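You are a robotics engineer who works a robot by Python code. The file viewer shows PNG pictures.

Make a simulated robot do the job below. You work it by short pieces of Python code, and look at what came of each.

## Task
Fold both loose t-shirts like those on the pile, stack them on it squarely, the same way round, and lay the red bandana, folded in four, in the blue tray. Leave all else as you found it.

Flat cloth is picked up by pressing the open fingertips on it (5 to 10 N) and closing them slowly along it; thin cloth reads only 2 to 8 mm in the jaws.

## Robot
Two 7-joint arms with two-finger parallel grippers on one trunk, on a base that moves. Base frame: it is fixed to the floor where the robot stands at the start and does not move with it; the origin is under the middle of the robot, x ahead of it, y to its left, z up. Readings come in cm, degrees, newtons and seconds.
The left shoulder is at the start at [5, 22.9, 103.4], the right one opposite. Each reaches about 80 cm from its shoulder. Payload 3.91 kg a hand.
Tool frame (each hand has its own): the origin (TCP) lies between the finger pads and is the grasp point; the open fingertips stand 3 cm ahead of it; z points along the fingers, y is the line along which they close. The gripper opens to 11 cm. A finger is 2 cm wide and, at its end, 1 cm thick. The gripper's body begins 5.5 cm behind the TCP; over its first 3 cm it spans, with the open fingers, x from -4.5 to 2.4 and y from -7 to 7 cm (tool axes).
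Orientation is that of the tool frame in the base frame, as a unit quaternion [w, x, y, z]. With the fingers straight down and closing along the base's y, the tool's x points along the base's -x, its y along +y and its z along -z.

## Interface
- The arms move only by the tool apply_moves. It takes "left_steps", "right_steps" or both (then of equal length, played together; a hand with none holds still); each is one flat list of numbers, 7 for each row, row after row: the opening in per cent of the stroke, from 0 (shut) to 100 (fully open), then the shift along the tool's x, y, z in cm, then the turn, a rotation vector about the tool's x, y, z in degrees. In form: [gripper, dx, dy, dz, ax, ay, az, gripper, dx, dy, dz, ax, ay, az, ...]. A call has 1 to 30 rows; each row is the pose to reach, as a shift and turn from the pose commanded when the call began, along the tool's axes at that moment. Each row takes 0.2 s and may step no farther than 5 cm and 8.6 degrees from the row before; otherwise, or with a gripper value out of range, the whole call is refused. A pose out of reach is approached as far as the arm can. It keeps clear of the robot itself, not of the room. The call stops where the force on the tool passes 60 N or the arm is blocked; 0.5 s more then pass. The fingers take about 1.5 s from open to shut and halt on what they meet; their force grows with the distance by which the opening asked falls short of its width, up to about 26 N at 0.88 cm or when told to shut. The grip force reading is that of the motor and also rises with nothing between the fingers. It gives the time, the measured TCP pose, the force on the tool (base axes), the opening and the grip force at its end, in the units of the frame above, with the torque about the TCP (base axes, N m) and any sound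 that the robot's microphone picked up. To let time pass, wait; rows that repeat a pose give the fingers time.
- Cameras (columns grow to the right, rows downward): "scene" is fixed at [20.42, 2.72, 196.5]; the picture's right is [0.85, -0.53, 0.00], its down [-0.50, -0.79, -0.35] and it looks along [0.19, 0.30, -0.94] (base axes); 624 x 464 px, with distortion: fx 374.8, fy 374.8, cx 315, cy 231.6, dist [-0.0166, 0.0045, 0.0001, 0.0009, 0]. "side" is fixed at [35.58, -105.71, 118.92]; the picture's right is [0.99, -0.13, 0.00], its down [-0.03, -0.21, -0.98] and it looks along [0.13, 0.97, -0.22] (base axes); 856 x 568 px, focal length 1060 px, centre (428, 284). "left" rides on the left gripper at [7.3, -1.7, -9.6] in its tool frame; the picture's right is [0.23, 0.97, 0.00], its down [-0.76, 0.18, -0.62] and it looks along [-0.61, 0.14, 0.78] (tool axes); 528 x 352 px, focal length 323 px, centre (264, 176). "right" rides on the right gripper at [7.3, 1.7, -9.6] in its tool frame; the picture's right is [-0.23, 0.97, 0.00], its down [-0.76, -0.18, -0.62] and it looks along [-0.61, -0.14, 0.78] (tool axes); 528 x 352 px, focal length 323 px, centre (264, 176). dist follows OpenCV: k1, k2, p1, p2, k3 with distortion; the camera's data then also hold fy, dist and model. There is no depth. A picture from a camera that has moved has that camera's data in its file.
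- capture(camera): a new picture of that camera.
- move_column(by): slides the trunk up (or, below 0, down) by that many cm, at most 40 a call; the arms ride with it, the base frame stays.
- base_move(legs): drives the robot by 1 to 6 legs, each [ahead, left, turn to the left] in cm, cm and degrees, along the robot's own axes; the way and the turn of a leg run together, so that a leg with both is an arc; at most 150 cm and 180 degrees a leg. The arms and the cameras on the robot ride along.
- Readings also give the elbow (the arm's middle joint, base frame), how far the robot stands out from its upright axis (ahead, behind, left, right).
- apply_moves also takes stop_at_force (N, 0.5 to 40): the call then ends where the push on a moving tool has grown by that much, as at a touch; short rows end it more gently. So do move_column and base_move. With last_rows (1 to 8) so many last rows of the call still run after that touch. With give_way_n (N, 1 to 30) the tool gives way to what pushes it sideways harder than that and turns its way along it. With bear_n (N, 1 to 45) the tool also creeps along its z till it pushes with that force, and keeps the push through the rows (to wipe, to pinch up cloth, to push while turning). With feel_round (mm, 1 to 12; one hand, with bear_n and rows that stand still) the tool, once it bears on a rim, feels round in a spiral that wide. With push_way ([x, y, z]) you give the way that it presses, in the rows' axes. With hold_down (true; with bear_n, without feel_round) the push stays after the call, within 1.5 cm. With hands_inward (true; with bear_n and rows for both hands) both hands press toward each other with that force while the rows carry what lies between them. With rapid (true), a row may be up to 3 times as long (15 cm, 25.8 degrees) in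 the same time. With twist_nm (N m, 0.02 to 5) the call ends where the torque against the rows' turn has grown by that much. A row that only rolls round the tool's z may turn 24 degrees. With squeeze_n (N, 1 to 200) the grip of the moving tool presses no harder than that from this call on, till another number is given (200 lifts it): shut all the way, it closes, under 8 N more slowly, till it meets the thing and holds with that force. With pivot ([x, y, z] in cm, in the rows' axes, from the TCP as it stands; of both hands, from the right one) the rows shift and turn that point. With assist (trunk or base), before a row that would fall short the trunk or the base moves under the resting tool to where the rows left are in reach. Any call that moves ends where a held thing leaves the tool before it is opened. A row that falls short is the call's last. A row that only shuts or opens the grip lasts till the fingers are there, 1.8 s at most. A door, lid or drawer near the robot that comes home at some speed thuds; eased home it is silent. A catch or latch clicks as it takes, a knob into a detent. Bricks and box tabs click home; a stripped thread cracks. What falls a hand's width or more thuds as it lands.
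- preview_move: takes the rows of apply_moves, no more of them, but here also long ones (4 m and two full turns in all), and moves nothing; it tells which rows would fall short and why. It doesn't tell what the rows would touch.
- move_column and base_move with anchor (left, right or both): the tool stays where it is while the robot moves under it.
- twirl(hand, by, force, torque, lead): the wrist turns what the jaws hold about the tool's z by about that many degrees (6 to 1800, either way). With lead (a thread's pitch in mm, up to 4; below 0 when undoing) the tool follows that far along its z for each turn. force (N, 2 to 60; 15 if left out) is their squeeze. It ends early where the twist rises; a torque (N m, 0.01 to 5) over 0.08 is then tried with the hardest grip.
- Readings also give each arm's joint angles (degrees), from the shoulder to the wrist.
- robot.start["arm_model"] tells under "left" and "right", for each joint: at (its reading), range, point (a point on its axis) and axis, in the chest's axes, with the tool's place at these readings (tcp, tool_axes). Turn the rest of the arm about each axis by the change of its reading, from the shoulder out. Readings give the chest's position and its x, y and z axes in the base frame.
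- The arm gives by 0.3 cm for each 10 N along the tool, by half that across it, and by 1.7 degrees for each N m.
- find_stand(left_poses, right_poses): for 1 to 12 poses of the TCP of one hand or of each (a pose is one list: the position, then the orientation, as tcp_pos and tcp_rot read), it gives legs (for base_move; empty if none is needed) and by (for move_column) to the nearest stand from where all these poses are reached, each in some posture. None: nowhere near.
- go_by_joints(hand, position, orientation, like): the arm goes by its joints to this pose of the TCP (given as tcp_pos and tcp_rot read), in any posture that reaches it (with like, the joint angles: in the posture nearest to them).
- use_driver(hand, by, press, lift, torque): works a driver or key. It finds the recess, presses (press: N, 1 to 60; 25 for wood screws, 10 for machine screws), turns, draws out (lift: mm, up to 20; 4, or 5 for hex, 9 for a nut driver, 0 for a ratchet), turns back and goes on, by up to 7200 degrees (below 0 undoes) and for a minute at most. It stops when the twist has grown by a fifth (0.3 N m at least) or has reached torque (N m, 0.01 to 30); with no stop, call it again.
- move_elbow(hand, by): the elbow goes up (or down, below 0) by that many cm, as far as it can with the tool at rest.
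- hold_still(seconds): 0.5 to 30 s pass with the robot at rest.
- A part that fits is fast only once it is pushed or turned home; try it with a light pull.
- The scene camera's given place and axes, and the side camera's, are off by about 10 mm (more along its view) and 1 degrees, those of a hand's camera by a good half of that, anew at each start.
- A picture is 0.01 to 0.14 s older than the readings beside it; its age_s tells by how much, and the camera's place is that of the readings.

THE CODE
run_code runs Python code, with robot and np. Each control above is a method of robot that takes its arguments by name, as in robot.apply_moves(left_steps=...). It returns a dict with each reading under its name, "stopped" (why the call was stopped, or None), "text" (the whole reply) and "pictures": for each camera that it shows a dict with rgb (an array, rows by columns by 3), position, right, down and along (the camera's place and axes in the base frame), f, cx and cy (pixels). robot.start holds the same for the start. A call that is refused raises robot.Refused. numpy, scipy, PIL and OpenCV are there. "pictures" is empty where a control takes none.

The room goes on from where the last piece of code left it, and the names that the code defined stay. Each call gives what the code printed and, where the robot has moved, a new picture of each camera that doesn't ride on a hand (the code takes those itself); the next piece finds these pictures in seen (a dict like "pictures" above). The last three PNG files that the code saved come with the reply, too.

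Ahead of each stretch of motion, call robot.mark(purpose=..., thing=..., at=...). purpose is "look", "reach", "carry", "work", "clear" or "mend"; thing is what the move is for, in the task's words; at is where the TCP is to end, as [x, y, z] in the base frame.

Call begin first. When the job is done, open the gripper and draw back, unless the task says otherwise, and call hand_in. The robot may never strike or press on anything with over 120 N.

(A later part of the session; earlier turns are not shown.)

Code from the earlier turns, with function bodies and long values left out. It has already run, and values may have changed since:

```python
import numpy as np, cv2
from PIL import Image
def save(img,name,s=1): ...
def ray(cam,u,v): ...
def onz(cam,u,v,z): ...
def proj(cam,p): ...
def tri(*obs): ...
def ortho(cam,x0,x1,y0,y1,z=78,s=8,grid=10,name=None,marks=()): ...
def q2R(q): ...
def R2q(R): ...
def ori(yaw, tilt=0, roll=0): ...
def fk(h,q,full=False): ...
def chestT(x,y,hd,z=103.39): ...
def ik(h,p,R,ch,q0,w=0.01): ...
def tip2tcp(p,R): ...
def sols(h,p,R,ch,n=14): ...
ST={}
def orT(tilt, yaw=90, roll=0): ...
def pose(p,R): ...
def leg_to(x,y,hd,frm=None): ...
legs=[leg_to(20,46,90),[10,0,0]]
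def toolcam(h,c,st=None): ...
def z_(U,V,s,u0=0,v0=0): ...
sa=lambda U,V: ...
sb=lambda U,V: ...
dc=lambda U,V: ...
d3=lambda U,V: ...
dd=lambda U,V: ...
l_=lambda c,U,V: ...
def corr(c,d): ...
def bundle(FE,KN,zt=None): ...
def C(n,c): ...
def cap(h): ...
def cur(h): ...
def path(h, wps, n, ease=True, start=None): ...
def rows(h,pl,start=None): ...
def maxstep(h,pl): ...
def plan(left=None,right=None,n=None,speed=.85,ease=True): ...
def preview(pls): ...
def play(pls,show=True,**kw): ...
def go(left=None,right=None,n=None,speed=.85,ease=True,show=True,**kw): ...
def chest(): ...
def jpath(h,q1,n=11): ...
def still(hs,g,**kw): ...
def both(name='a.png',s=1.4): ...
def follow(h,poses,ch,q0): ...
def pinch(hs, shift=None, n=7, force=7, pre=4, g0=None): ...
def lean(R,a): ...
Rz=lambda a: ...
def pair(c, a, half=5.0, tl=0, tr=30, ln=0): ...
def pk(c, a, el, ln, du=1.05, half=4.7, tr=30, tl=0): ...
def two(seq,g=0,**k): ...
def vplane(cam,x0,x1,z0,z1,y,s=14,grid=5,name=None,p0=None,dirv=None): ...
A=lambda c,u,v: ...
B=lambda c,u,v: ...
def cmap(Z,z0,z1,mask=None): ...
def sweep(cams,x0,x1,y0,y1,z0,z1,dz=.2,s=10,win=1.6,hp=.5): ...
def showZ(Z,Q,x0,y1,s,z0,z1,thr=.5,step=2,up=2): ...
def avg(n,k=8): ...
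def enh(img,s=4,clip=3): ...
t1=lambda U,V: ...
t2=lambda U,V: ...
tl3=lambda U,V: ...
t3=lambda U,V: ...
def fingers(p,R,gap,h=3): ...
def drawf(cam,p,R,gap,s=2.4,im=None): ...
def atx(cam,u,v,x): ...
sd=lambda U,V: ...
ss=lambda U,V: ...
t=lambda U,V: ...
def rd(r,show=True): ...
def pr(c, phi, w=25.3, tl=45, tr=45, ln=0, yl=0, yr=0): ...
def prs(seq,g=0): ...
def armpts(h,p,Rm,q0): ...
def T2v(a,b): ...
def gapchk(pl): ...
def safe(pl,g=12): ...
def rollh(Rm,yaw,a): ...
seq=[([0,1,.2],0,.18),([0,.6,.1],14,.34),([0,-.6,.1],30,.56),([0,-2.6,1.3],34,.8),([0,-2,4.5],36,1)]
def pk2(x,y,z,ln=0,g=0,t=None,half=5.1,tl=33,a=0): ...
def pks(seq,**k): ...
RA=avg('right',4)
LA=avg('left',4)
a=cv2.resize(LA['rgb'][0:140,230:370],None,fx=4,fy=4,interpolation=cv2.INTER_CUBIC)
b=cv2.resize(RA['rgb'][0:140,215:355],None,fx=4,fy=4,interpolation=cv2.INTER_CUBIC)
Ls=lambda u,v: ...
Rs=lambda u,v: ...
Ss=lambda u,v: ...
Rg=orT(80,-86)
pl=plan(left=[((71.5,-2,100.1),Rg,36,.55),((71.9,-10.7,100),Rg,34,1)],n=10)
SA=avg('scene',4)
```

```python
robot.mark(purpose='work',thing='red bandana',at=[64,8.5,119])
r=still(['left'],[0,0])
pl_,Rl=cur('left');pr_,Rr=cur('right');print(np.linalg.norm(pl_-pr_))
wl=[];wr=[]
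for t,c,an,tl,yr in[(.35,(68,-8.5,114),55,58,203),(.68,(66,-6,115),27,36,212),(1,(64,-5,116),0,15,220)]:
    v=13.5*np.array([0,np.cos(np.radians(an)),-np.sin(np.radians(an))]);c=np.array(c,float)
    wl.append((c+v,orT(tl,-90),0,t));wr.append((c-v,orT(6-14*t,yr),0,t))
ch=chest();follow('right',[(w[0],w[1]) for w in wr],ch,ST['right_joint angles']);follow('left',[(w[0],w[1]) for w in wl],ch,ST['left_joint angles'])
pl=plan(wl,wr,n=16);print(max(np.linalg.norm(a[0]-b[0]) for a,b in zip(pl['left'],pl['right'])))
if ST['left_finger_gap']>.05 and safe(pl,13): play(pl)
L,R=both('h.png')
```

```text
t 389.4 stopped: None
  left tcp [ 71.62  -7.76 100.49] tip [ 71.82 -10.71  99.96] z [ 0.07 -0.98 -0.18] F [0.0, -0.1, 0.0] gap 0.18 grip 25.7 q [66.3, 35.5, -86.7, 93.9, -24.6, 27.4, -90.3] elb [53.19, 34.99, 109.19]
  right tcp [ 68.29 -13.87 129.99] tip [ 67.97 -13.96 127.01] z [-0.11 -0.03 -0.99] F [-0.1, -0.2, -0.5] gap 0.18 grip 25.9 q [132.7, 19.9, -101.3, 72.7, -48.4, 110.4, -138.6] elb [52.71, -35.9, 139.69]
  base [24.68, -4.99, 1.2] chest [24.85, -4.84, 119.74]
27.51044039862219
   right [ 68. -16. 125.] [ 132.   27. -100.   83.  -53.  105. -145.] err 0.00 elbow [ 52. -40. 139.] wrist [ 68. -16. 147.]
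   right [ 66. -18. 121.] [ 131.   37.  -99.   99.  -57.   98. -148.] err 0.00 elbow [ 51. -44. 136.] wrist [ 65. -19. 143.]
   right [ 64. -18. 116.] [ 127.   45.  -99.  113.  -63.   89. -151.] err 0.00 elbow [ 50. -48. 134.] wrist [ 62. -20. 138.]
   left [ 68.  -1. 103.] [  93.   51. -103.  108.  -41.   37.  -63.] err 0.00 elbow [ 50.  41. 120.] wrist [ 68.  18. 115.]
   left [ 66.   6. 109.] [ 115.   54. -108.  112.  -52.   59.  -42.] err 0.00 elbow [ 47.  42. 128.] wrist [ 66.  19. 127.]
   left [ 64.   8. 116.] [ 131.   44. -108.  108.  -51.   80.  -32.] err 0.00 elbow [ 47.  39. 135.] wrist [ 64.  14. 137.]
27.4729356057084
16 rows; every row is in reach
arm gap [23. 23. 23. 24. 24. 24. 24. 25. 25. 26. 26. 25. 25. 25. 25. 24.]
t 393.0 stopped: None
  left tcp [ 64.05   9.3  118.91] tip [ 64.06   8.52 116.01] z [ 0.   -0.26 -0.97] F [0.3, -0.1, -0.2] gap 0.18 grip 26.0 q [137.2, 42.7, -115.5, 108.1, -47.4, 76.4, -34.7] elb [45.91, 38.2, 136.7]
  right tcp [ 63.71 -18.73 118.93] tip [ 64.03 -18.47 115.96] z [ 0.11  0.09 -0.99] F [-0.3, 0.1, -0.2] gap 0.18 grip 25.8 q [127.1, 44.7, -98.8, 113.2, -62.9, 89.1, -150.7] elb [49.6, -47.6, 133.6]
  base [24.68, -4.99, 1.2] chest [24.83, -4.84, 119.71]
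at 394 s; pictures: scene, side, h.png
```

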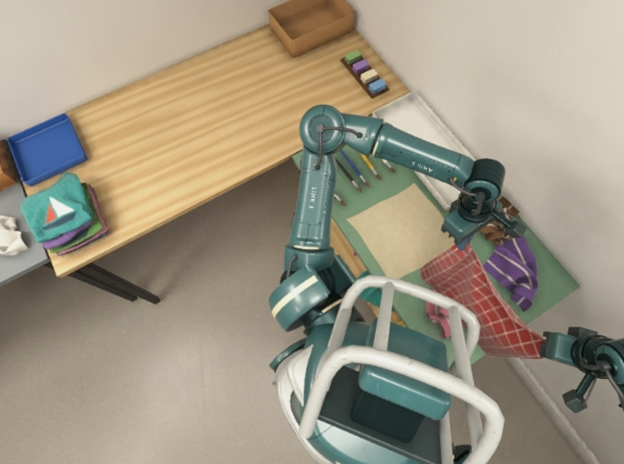

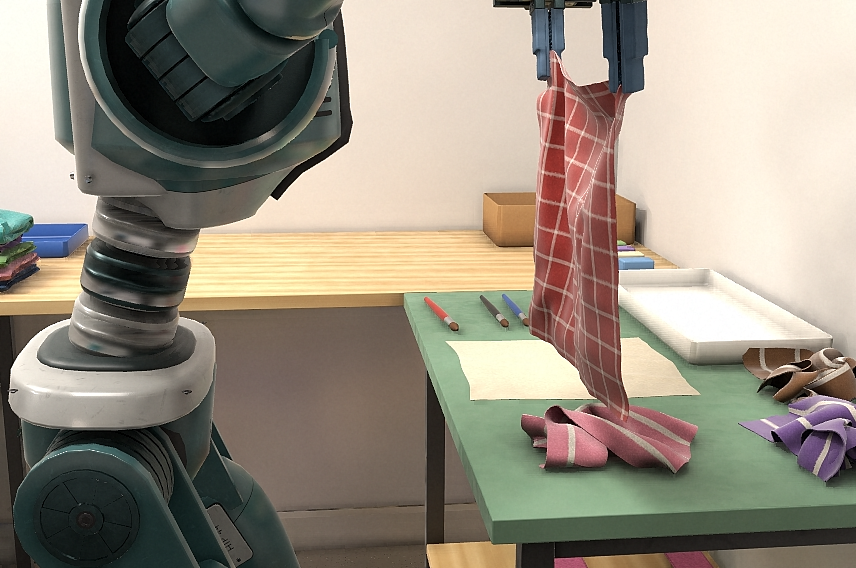

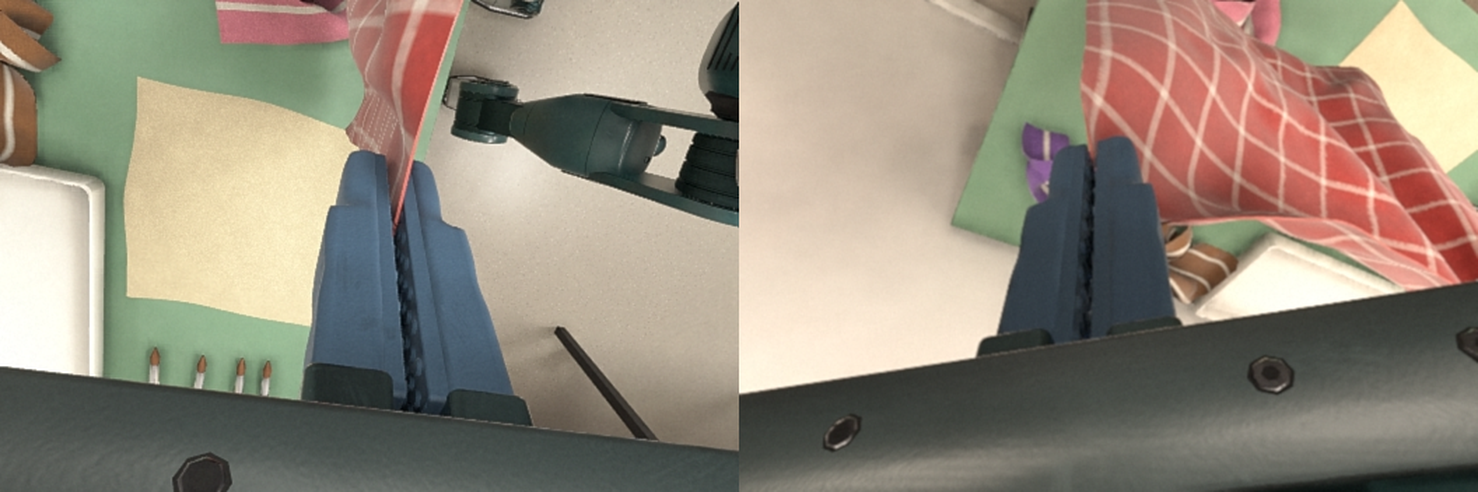

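```python
D=cap('side')
def aty(cam,u,v,y):
    d=ray(cam,u,v);return cam['position']+d*(y-cam['position'][1])/d[1]
print(aty(D,627,420,-19.5),aty(D,531,335,10))
robot.mark(purpose='carry',thing='red bandana',at=[-1,91,119])
legs=[leg_to(14,14,38),leg_to(12,52.5,90,frm=(14,14,38))]
r=rd(robot.base_move(legs=legs))
ch=chest()
seq=[(107,108.5),(100,100),(90,92),(97,88),(104,80.5)]
follow('right',[((27,y,z),orT(-8,305)) for y,z in seq],ch,ST['right_joint angles']);follow('left',[((-1,y,z),orT(15,0)) for y,z in seq],ch,ST['left_joint angles'])
L,R=both('h.png')
```

```text
Traceback (most recent call last):
  File "code133", line 4, in <module>
    print(aty(D,627,420,-19.5),aty(D,531,335,10))
          ~~~^^^^^^^^^^^^^^^^^
  File "code133", line 3, in aty
    d=ray(cam,u,v);return cam['position']+d*(y-cam['position'][1])/d[1]
                                          ~^^~~~~~~~~~~~~~~~~~~~~~
TypeError: can't multiply sequence by non-int of type 'numpy.float64'
at 394 s; pictures: none, as the robot has not moved
```

```python
def aty(cam,u,v,y):
    p=onz(cam,u,v,78);d=p-cam['position'];return cam['position']+d*(y-cam['position'][1])/d[1]
print(aty(D,627,420,-19.5),aty(D,531,335,10))
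robot.mark(purpose='carry',thing='red bandana',at=[-1,91,119])
legs=[leg_to(14,14,38),leg_to(12,52.5,90,frm=(14,14,38))]
r=rd(robot.base_move(legs=legs))
ch=chest()
seq=[(107,108.5),(100,100),(90,92),(97,88),(104,80.5)]
follow('right',[((27,y,z),orT(-8,305)) for y,z in seq],ch,ST['right_joint angles']);follow('left',[((-1,y,z),orT(15,0)) for y,z in seq],ch,ST['left_joint angles'])
L,R=both('h.png')
```

```text
[ 65.23476099 -19.5         86.74480402] [63.20660445 10.         86.5994741 ]
t 399.4 stopped: None
  left tcp [ -1.27  91.86 118.95] tip [ -0.51  91.85 116.05] z [ 0.25 -0.   -0.97] F [0.1, -0.2, 0.0] gap 0.18 grip 25.9 q [137.1, 42.4, -115.5, 107.9, -47.3, 76.7, -34.8] elb [-30.39, 74.2, 136.78]
  right tcp [ 26.71  91.18 118.94] tip [ 26.42  91.51 115.97] z [-0.1   0.11 -0.99] F [0.0, -0.6, -0.3] gap 0.18 grip 26.0 q [127.0, 45.0, -98.7, 113.5, -63.1, 88.8, -151.2] elb [55.51, 76.7, 133.51]
  base [12.27, 52.41, 90.2] chest [12.33, 52.48, 119.7]
   right [ 27. 107. 108.] [ 113.   32. -106.   83.  -72.   82. -167.] err 0.00 elbow [ 50.  83. 130.] wrist [ 29. 105. 130.]
   right [ 27 100 100] [ 109.   41. -110.  105.  -82.   72. -153.] err 0.00 elbow [ 54.  82. 127.] wrist [ 29.  98. 122.]
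   right [27 90 92] [ 102.   47. -116.  126. -100.   66. -134.] err 0.00 elbow [ 56.  80. 124.] wrist [ 29.  88. 114.]
   right [27 97 88] [  96.   41. -116.  109.  -98.   61. -144.] err 0.00 elbow [ 54.  83. 121.] wrist [ 29.  95. 110.]
   right [ 27. 104.  80.] [  85.   31. -116.   85.  -96.   54. -157.] err 0.00 elbow [ 49.  85. 117.] wrist [ 29. 102. 102.]
   left [ -1. 107. 108.] [ 118.   28. -118.   75.  -51.   75.  -54.] err 0.00 elbow [-24.  83. 132.] wrist [ -7. 107. 130.]
   left [ -1 100 100] [ 117.   37. -124.   98.  -60.   60.  -43.] err 0.00 elbow [-28.  81. 130.] wrist [ -7. 100. 121.]
   left [-1 90 92] [ 114.   42. -132.  121.  -80.   45.  -24.] err 0.00 elbow [-30.  80. 128.] wrist [ -7.  90. 113.]
   left [-1 97 88] [ 104.   36. -129.  103.  -74.   46.  -36.] err 0.00 elbow [-28.  83. 125.] wrist [ -7.  97. 109.]
   left [ -1. 104.  80.] [  89.   27. -124.   77.  -68.   46.  -52.] err 0.00 elbow [-24.  85. 118.] wrist [ -7. 104. 102.]
at 401 s; pictures: scene, side, h.png
```

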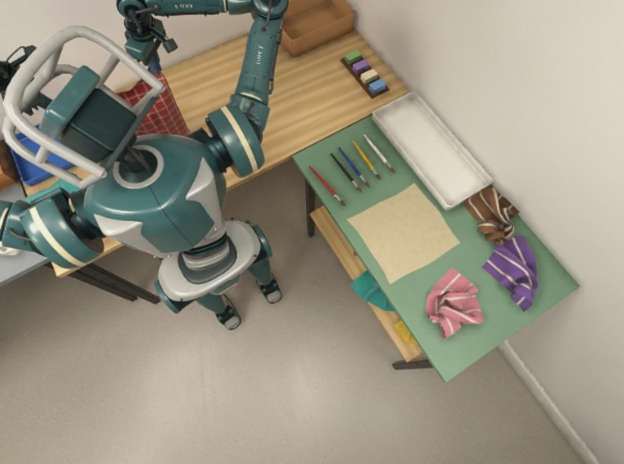

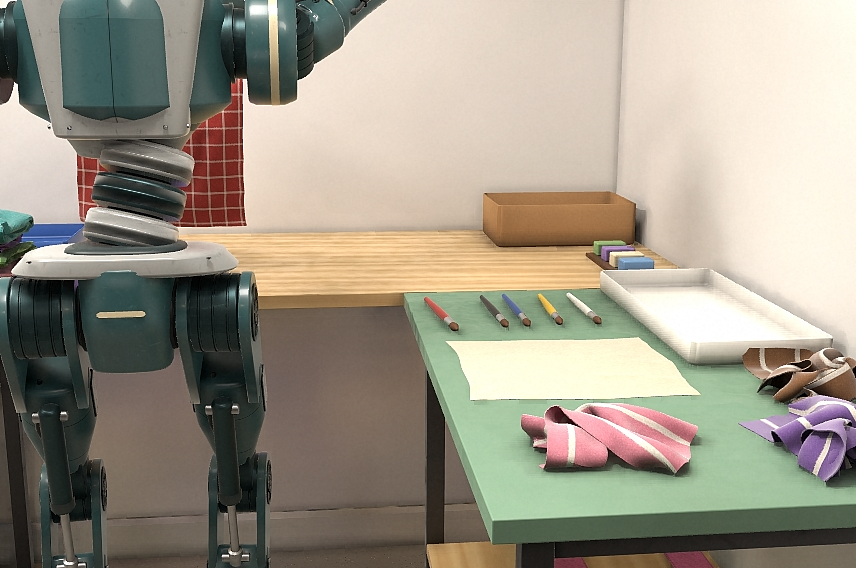

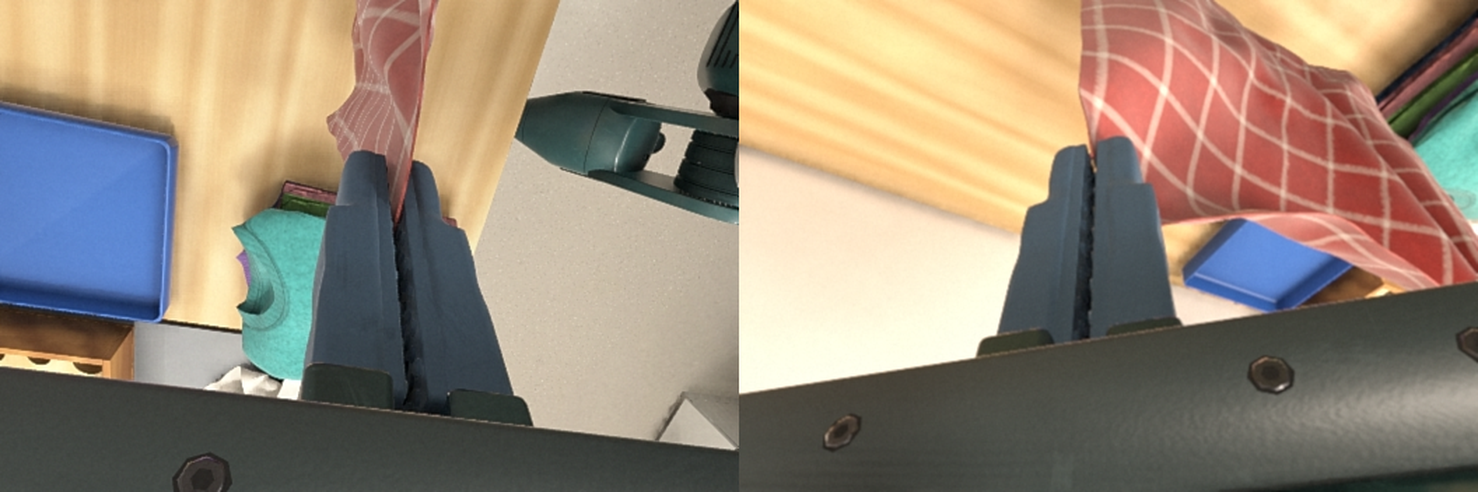

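```python
def bd2(y,z,t,yr,tl=15,w=14.05,xc=14.0,g=0): return ((xc-w,y,z),orT(tl,0),g,t),((xc+w,y,z),orT(-8,yr),g,t)
def bds(seq): o=[bd2(*s) for s in seq];return [a for a,b in o],[b for a,b in o]
robot.mark(purpose='work',thing='red bandana first fold',at=[-0.8,85,92.5])
pl=plan(*bds([(105,109,1,301)]),n=9)
if safe(pl):
    play(pl,show=False)
    pl=plan(*bds([(102,105,.2,303),(85,89.5,1,318)]),n=14)
    if safe(pl): play(pl)
L,R=both('h.png')
Image.fromarray(np.hstack([ortho(L,-8,22,78,112,z=78.1,s=22,grid=2),ortho(R,-4,36,78,112,z=78.1,s=22,grid=2)])).save('a.png')
```

```text
9 rows; every row is in reach
arm gap [24. 25. 25. 25. 25. 25. 25. 25. 25.]
14 rows; every row is in reach
arm gap [25. 25. 25. 25. 25. 25. 25. 26. 26. 26. 26. 26. 26. 26.]
t 409.0 stopped: None
  left tcp [-0.7  84.88 92.51] tip [ 0.09 84.88 89.61] z [ 0.26  0.   -0.97] F [0.0, 0.2, 0.0] gap 0.18 grip 25.8 q [103.4, 46.6, -124.7, 130.2, -96.7, 50.1, -9.0] elb [-32.29, 79.29, 123.7]
  right tcp [28.34 84.71 92.5 ] tip [28.02 84.98 89.53] z [-0.11  0.09 -0.99] F [-0.6, -0.3, -0.5] gap 0.18 grip 26.0 q [100.3, 51.2, -121.1, 135.2, -107.4, 62.8, -140.8] elb [58.0, 78.59, 122.3]
  base [12.25, 52.45, 90.2] chest [12.24, 52.56, 119.61]
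at 409 s; pictures: scene, side, h.png, a.png
```

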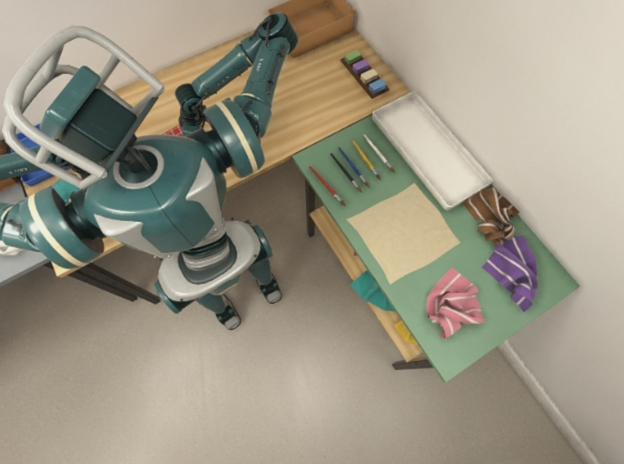

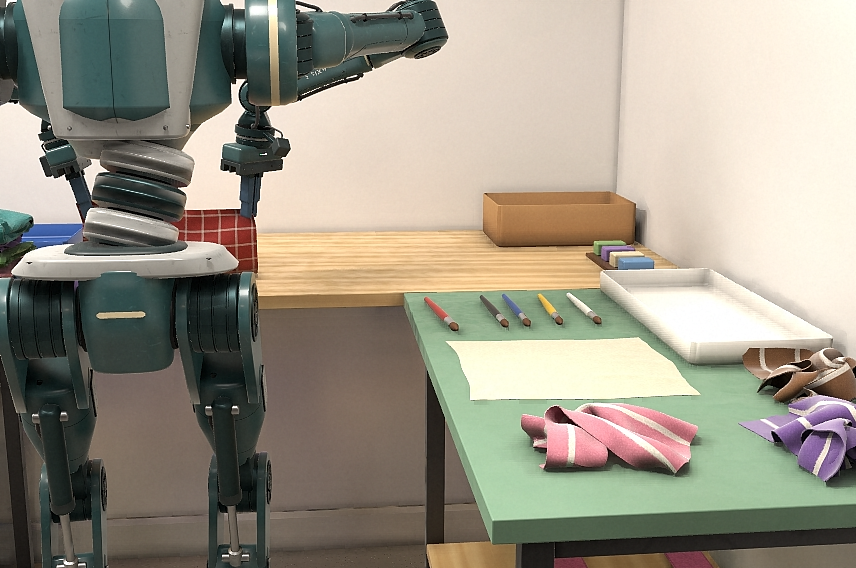

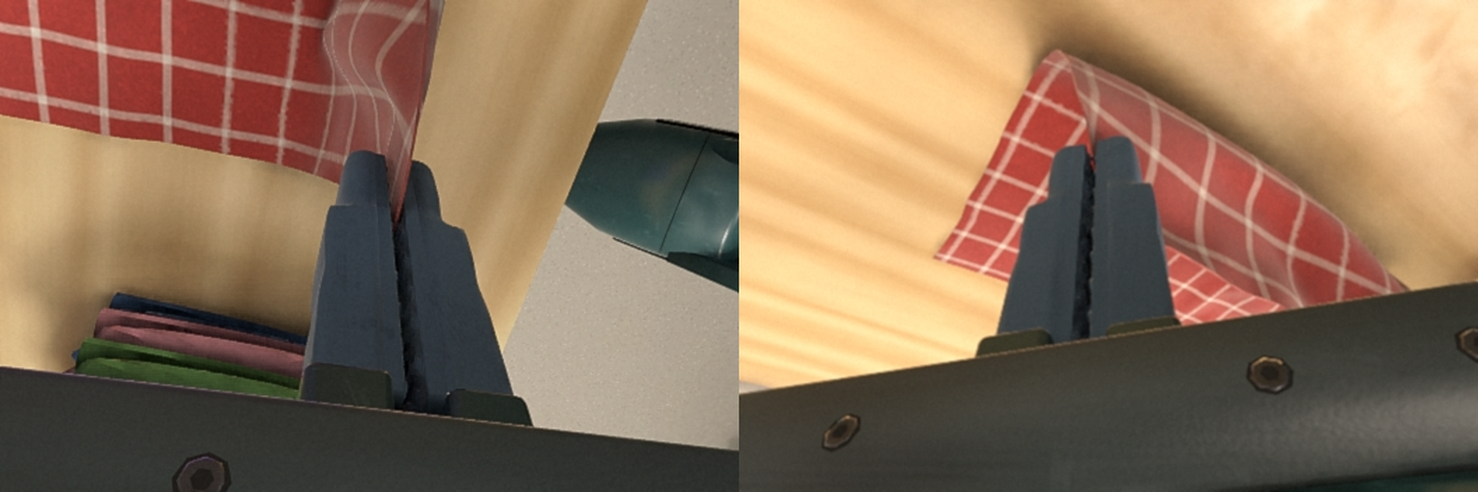

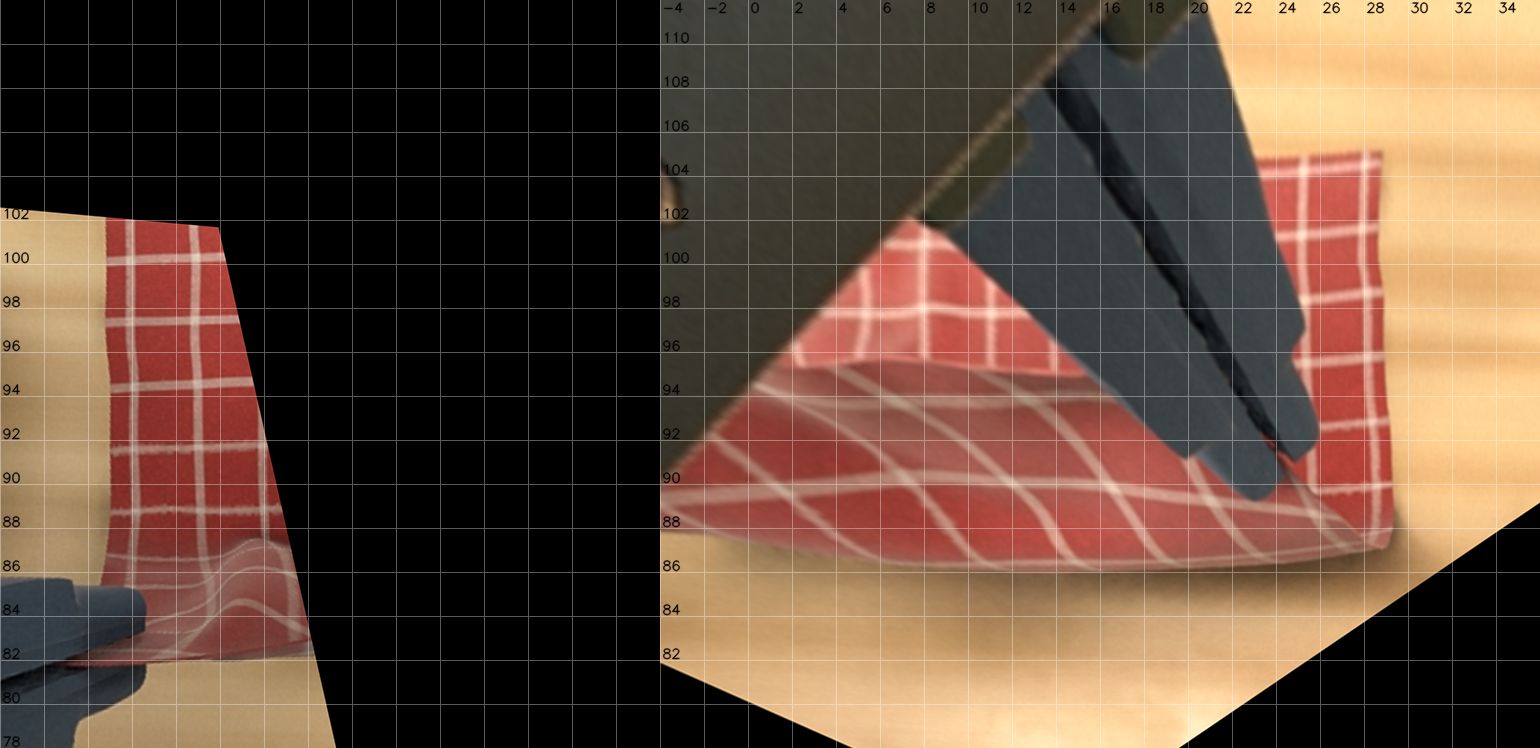

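```python
seq=[(90.5,89.8,.3,315),(97,85.8,.66,311),(102,80.2,1,308)]
wl=[((-.05-.45*t,y-.55*t,z),orT(15,0),0,t) for y,z,t,yr in seq]
wr=[((28.05-.45*t,y+.55*t,z),orT(-8,yr),0,t) for y,z,t,yr in seq]
pl=plan(wl,wr,n=13)
robot.mark(purpose='work',thing='red bandana first fold',at=[-1.3,101.5,83.1])
if safe(pl): play(pl)
L,R=both('h.png')
Image.fromarray(np.hstack([ortho(L,-10,14,86,112,z=78.2,s=28,grid=2),ortho(R,12,36,86,112,z=78.2,s=28,grid=2)])).save('a.png')
```

```text
13 rows; every row is in reach
arm gap [26. 26. 26. 26. 26. 26. 26. 26. 25. 25. 25. 25. 25.]
t 412.3 stopped: None
  left tcp [ -1.25 101.45  83.06] tip [ -0.47 101.44  80.16] z [ 0.26 -0.   -0.97] F [0.3, -0.1, 0.1] gap 0.18 grip 26.1 q [85.6, 31.5, -118.1, 83.9, -78.4, 48.0, -44.5] elb [-25.61, 84.39, 116.68]
  right tcp [ 27.83 102.25  83.26] tip [ 27.58 102.59  80.29] z [-0.08  0.11 -0.99] F [-0.4, -0.2, -0.3] gap 0.18 grip 25.9 q [86.8, 33.0, -118.5, 89.3, -96.5, 52.4, -158.0] elb [50.3, 84.79, 117.31]
  base [12.25, 52.45, 90.2] chest [12.26, 52.54, 119.73]
at 413 s; pictures: scene, side, h.png, a.png
```

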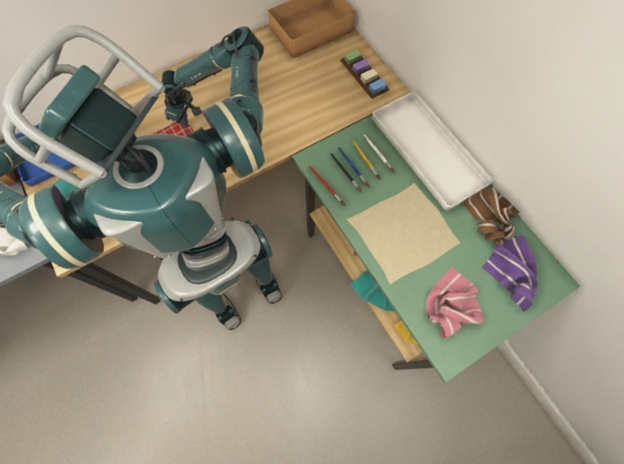

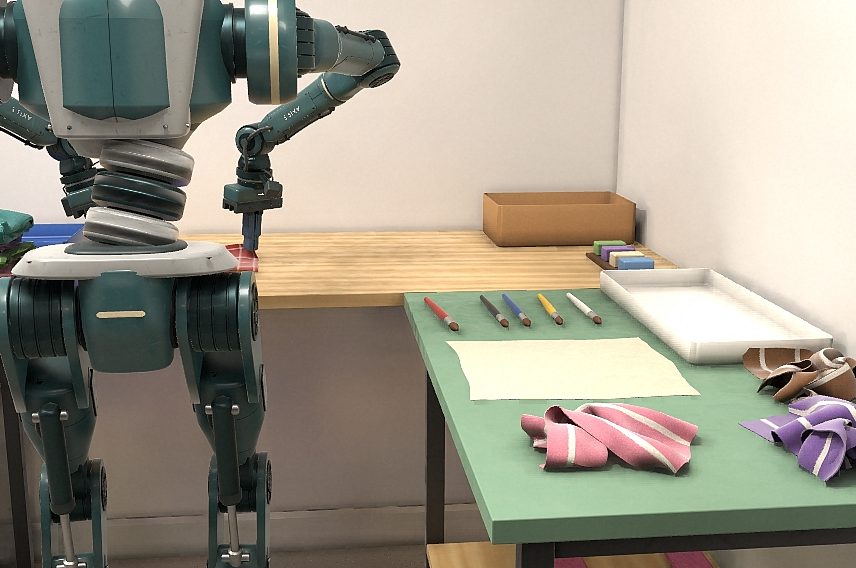

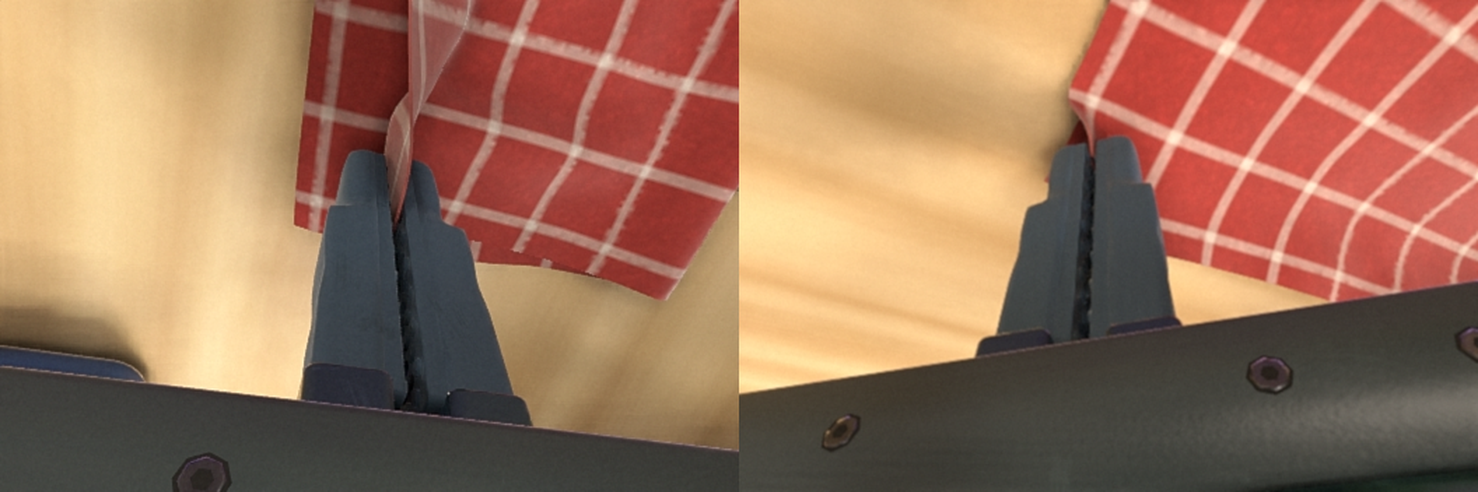

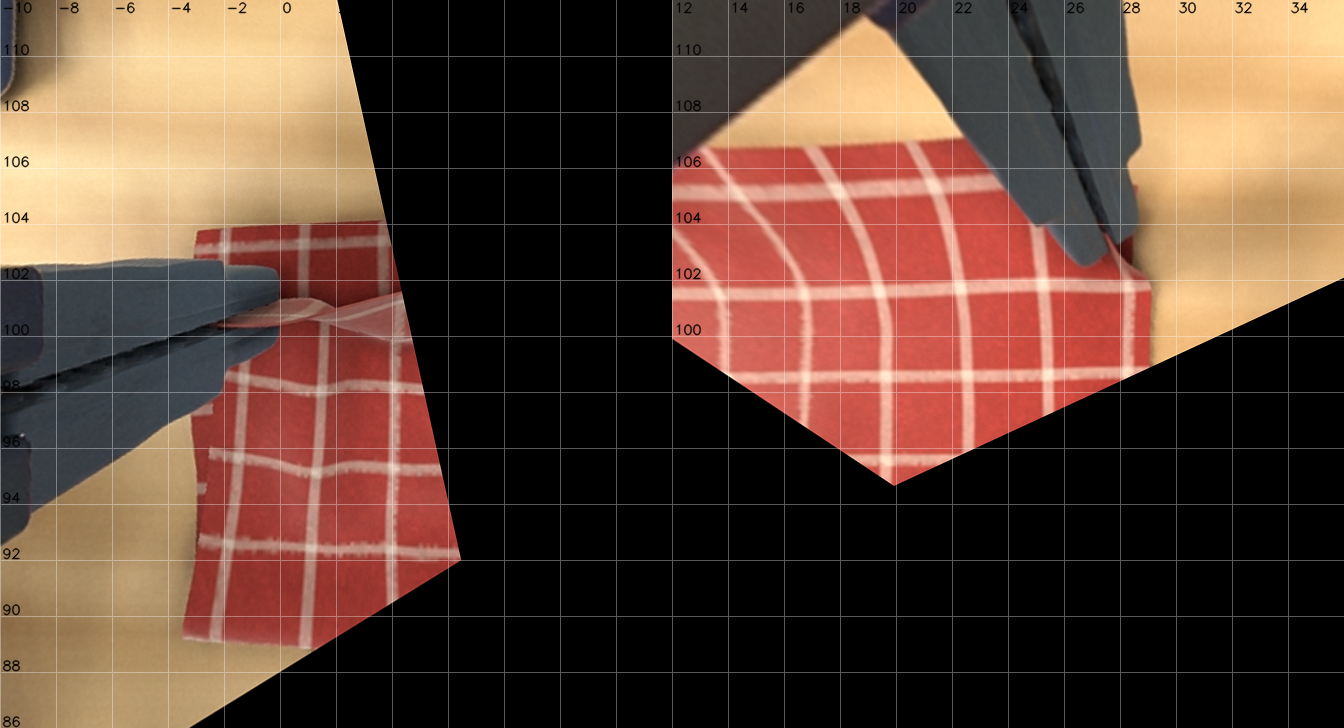

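```python
pl_,Rl=cur('left');pr_,Rr=cur('right');dr=np.array([.55,.83,0])
robot.mark(purpose='clear',thing='red bandana',at=[-1.5,102.5,87])
wl=[(pl_+[-.4,-1,-.3],Rl,0,.2),(pl_+[-.4,-.5,-.4],Rl,14,.4),(pl_+[-.4,.5,-.3],Rl,28,.65),(pl_+[-.4,1.5,3.5],Rl,30,1)]
wr=[(pr_+[0,.1,-.4],Rr,0,.2),(pr_+[0,.1,-.5]+.6*dr,Rr,14,.4),(pr_+[0,.1,-.4]+1.5*dr,Rr,28,.65),(pr_+[0,0,3.5]+2.4*dr,Rr,30,1)]
pl=plan(wl,wr,n=8,ease=False)
if safe(pl):
    play(pl,show=False)
    wl=[((-1.5,103.5,86),orT(12,45),32,.5),((-1.6,101.8,85),orT(6,90),34,1)]
    wr=[((15,95,88),orT(-16,288),32,.5),((-1.2,91.2,85),orT(-25,270),34,1)]
    ch=chest();follow('right',[(w[0],w[1]) for w in wr]+[((-1.8,91.5,78.6),orT(-25,270)),((26,92.5,80),orT(-25,270))],ch,ST['right_joint angles'])
    follow('left',[(w[0],w[1]) for w in wl]+[((-1.8,101.5,78.4),orT(6,90)),((26,102.5,80),orT(12,90))],ch,ST['left_joint angles'])
    pl=plan(wl,wr,speed=.9)
    robot.mark(purpose='reach',thing='red bandana end',at=[-1.6,101.5,88])
    if safe(pl,10): play(pl)
L,R=both('h.png')
Image.fromarray(np.hstack([ortho(L,-10,16,84,110,z=78.2,s=28,grid=2),ortho(R,-10,16,84,110,z=78.2,s=28,grid=2)])).save('a.png')
```

```text
8 rows; every row is in reach
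arm gap [26. 26. 26. 26. 27. 27. 27. 27.]
   right [15 95 88] [  89.   23. -109.  111. -114.   68. -103.] err 0.00 elbow [ 45.  87. 118.] wrist [ 17.  89. 109.]
   right [-1. 91. 85.] [  80.  -11. -108.   90. -125.   81.  -70.] err 0.00 elbow [ 27.  87. 114.] wrist [ -1.  82. 105.]
   right [-2. 92. 79.] [  73.  -14. -114.   81. -130.   75.  -71.] err 0.00 elbow [ 26.  86. 110.] wrist [-2. 82. 99.]
   right [26. 92. 80.] [  84.   35. -127.  121. -145.   65.  -71.] err 0.00 elbow [ 51.  84. 116.] wrist [ 26.  83. 100.]
   left [ -2. 104.  86.] [  96.   32. -122.   93.  -89.   50.   14.] err 0.00 elbow [-26.  84. 122.] wrist [ -5. 100. 108.]
   left [ -2. 102.  85.] [  97.   27. -124.   93.  -90.   56.   65.] err 0.00 elbow [-23.  86. 122.] wrist [ -2. 100. 107.]
   left [ -2. 102.  78.] [  90.   24. -127.   87.  -95.   50.   66.] err 0.00 elbow [-22.  86. 118.] wrist [ -2.  99. 100.]
   left [ 26. 102.  80.] [  80.  -21. -120.   47.  -91.   61.   72.] err 0.00 elbow [  2.  85. 114.] wrist [ 26.  98. 102.]
15 rows; every row is in reach
arm gap [27. 26. 24. 23. 22. 21. 20. 18. 16. 14. 13. 12. 11. 11. 11.]
t 418.1 stopped: None
  left tcp [ -1.68 101.49  87.94] tip [ -1.68 101.81  84.96] z [-0.    0.11 -0.99] F [0.1, 0.3, 0.0] gap 3.54 grip 0.0 q [97.9, 26.4, -125.2, 92.8, -89.8, 55.7, 65.0] elb [-23.31, 85.59, 122.4]
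  right tcp [-1.16 89.92 87.75] tip [-1.17 91.2  85.04] z [-0.    0.43 -0.9 ] F [-0.1, -0.4, 0.4] gap 3.54 grip 0.1 q [83.3, -12.1, -111.5, 90.2, -122.0, 78.1, -67.9] elb [26.5, 87.29, 115.4]
  base [12.25, 52.45, 90.2] chest [12.26, 52.55, 119.64]
at 418 s; pictures: scene, side, h.png, a.png
```

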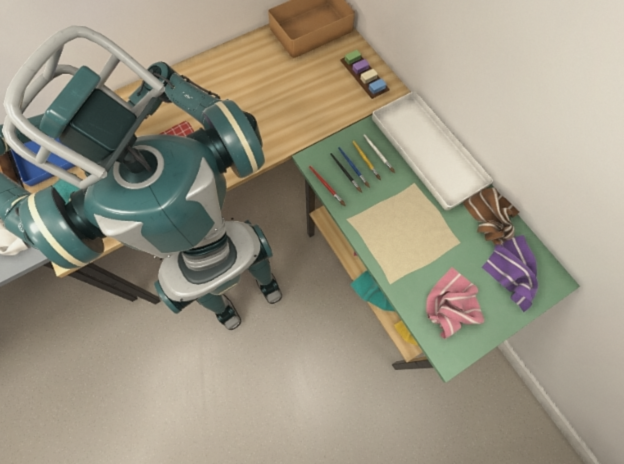

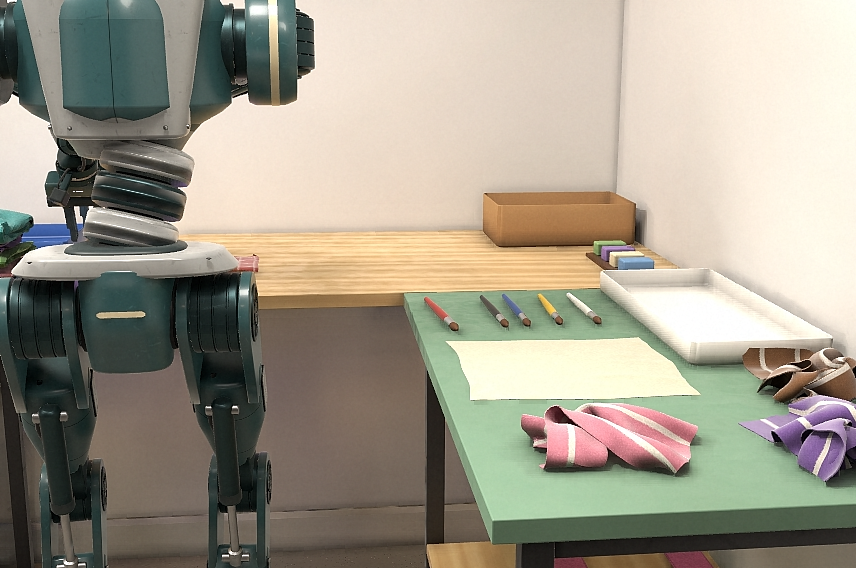

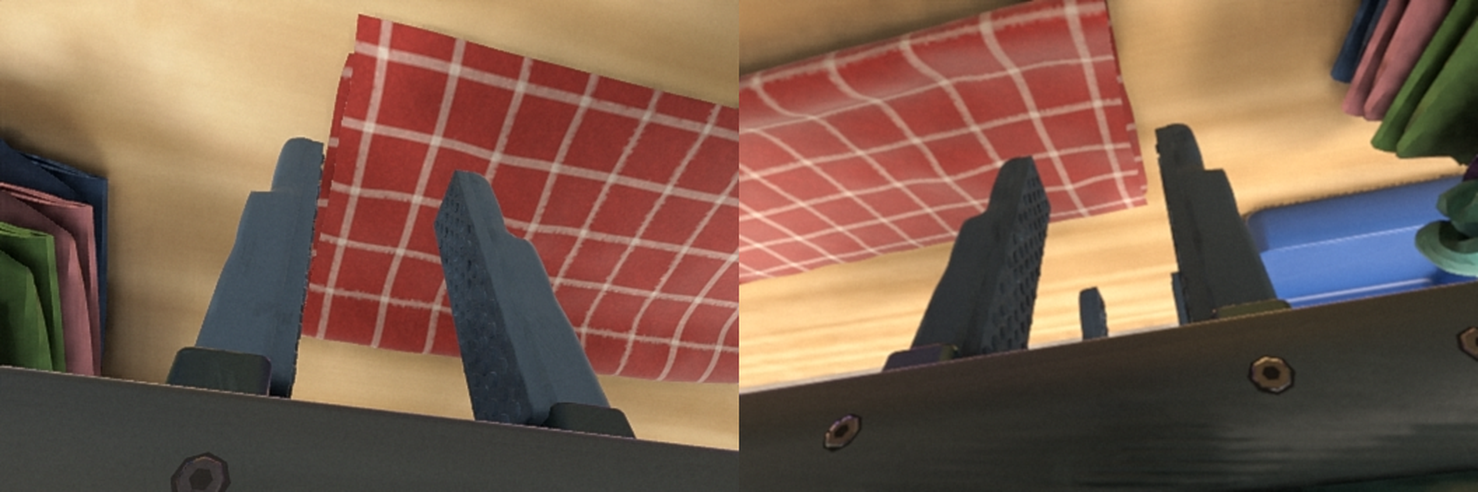

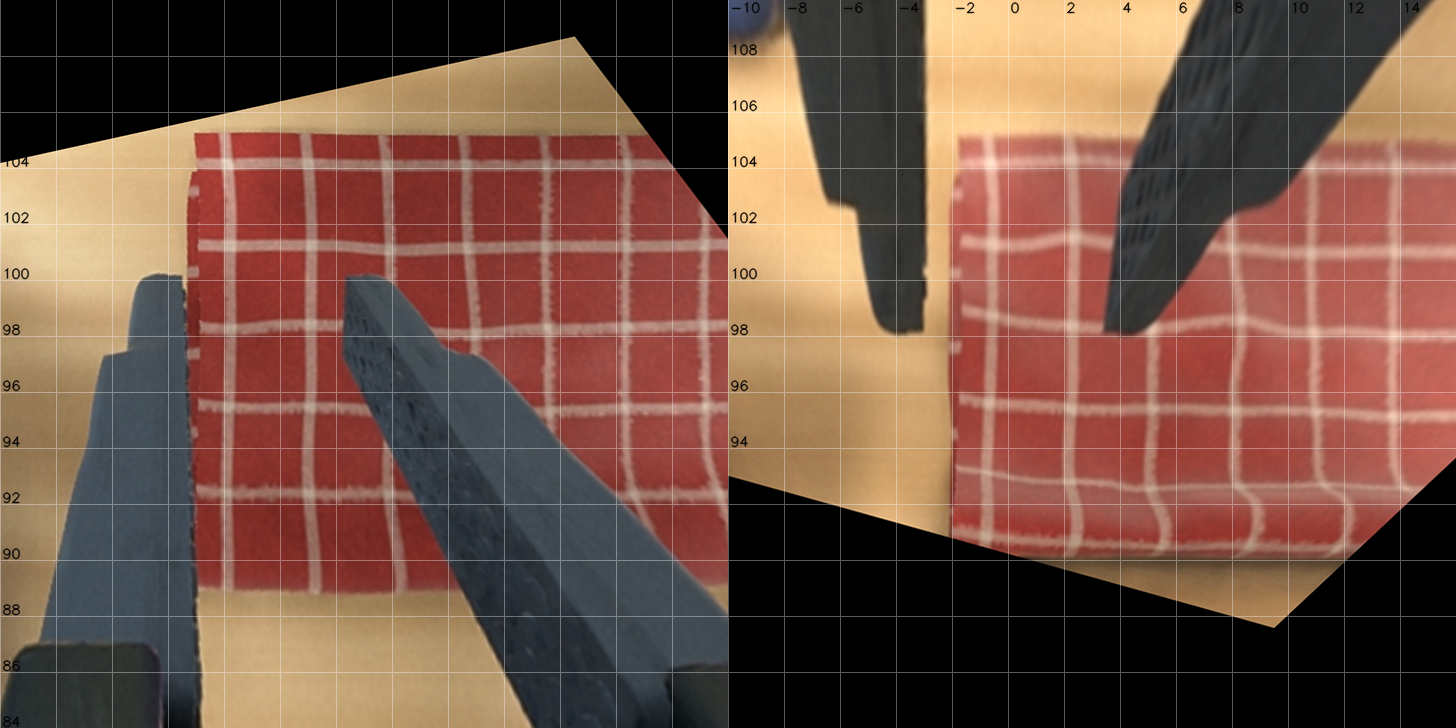

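```python
robot.mark(purpose='reach',thing='red bandana end',at=[-2.5,101.6,81.5])
pl=plan([((-2.45,101.9,79.1),lean(orT(6,90),-3),33)],[((-1.3,91.6,79.4),lean(orT(-25,270),-3),33)],n=6)
if safe(pl,10):
    play(pl,show=False)
    r=pinch(['left','right'],{'left':[1.75,0,0],'right':[1.75,0,0]},force=5)
L,R=both('h.png')
```

```text
6 rows; every row is in reach
arm gap [11. 11. 10. 10. 10. 10.]
t 422.4 stopped: None
  left tcp [ -0.74 101.65  81.32] tip [ -0.58 101.95  78.34] z [ 0.05  0.1  -0.99] F [-0.8, -0.7, 4.3] gap 0.21 grip 3.9 q [88.5, 23.9, -125.3, 85.4, -92.9, 48.8, 64.0] elb [-22.09, 86.21, 117.7]
  right tcp [ 0.28 90.79 81.38] tip [ 0.41 92.06 78.66] z [ 0.04  0.42 -0.91] F [-1.5, 0.1, 7.1] gap 0.28 grip 7.1 q [76.4, -12.9, -117.4, 82.8, -126.1, 74.5, -69.8] elb [26.21, 86.49, 111.7]
  base [12.25, 52.45, 90.2] chest [12.24, 52.49, 119.63]
at 422 s; pictures: scene, side, h.png
```

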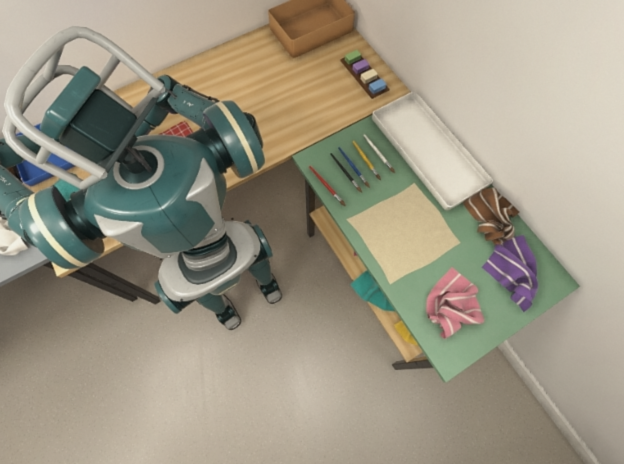

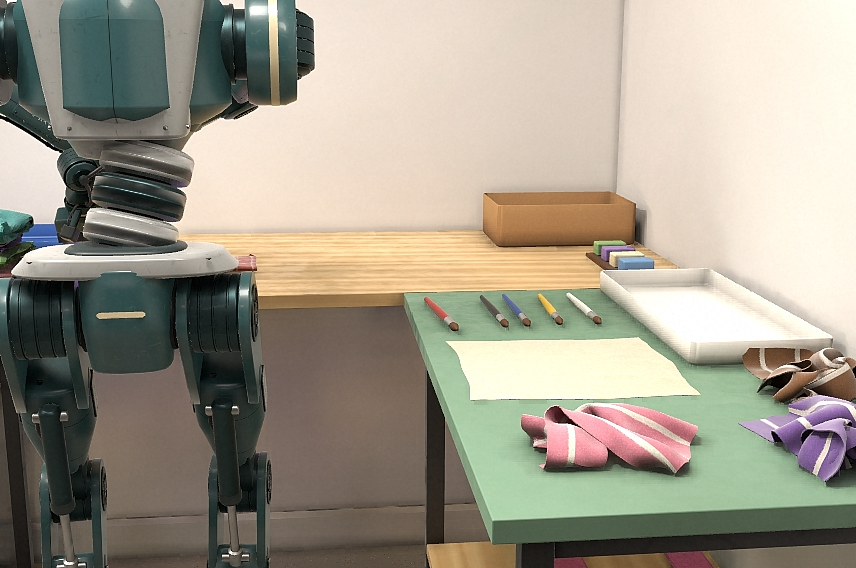

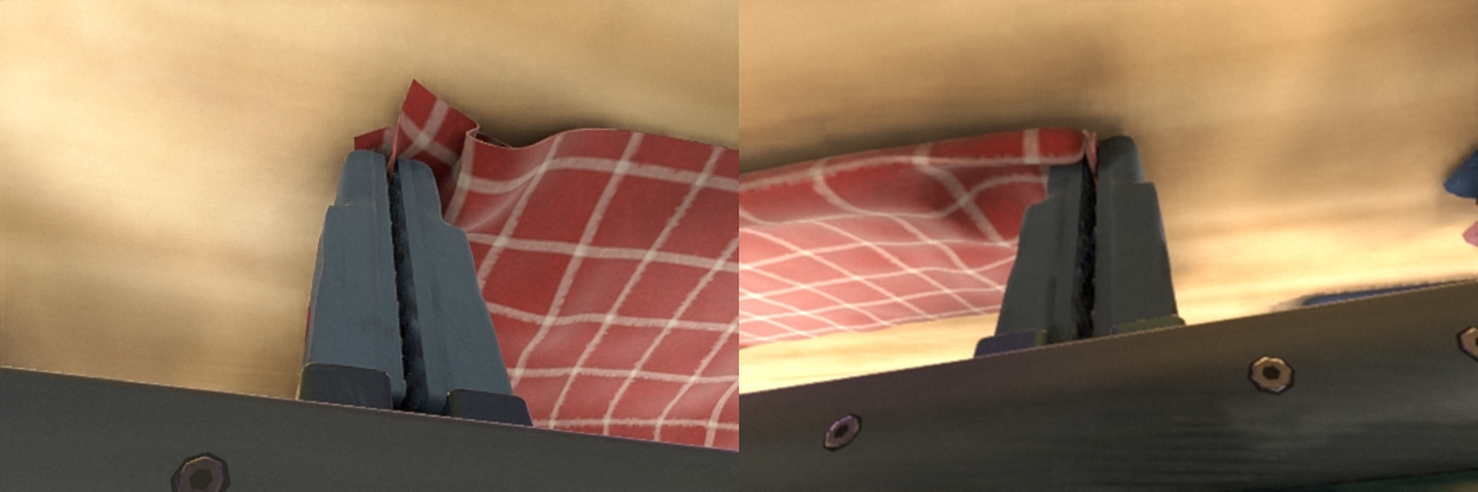

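```python
LA=avg('left',5);save(LA['rgb'][40:200,200:420],'a.png',5)
ortho(LA,-6,8,94,108,z=78.3,s=50,grid=1,name='b.png')
```

```text
at 422 s; pictures: a.png, b.png
```

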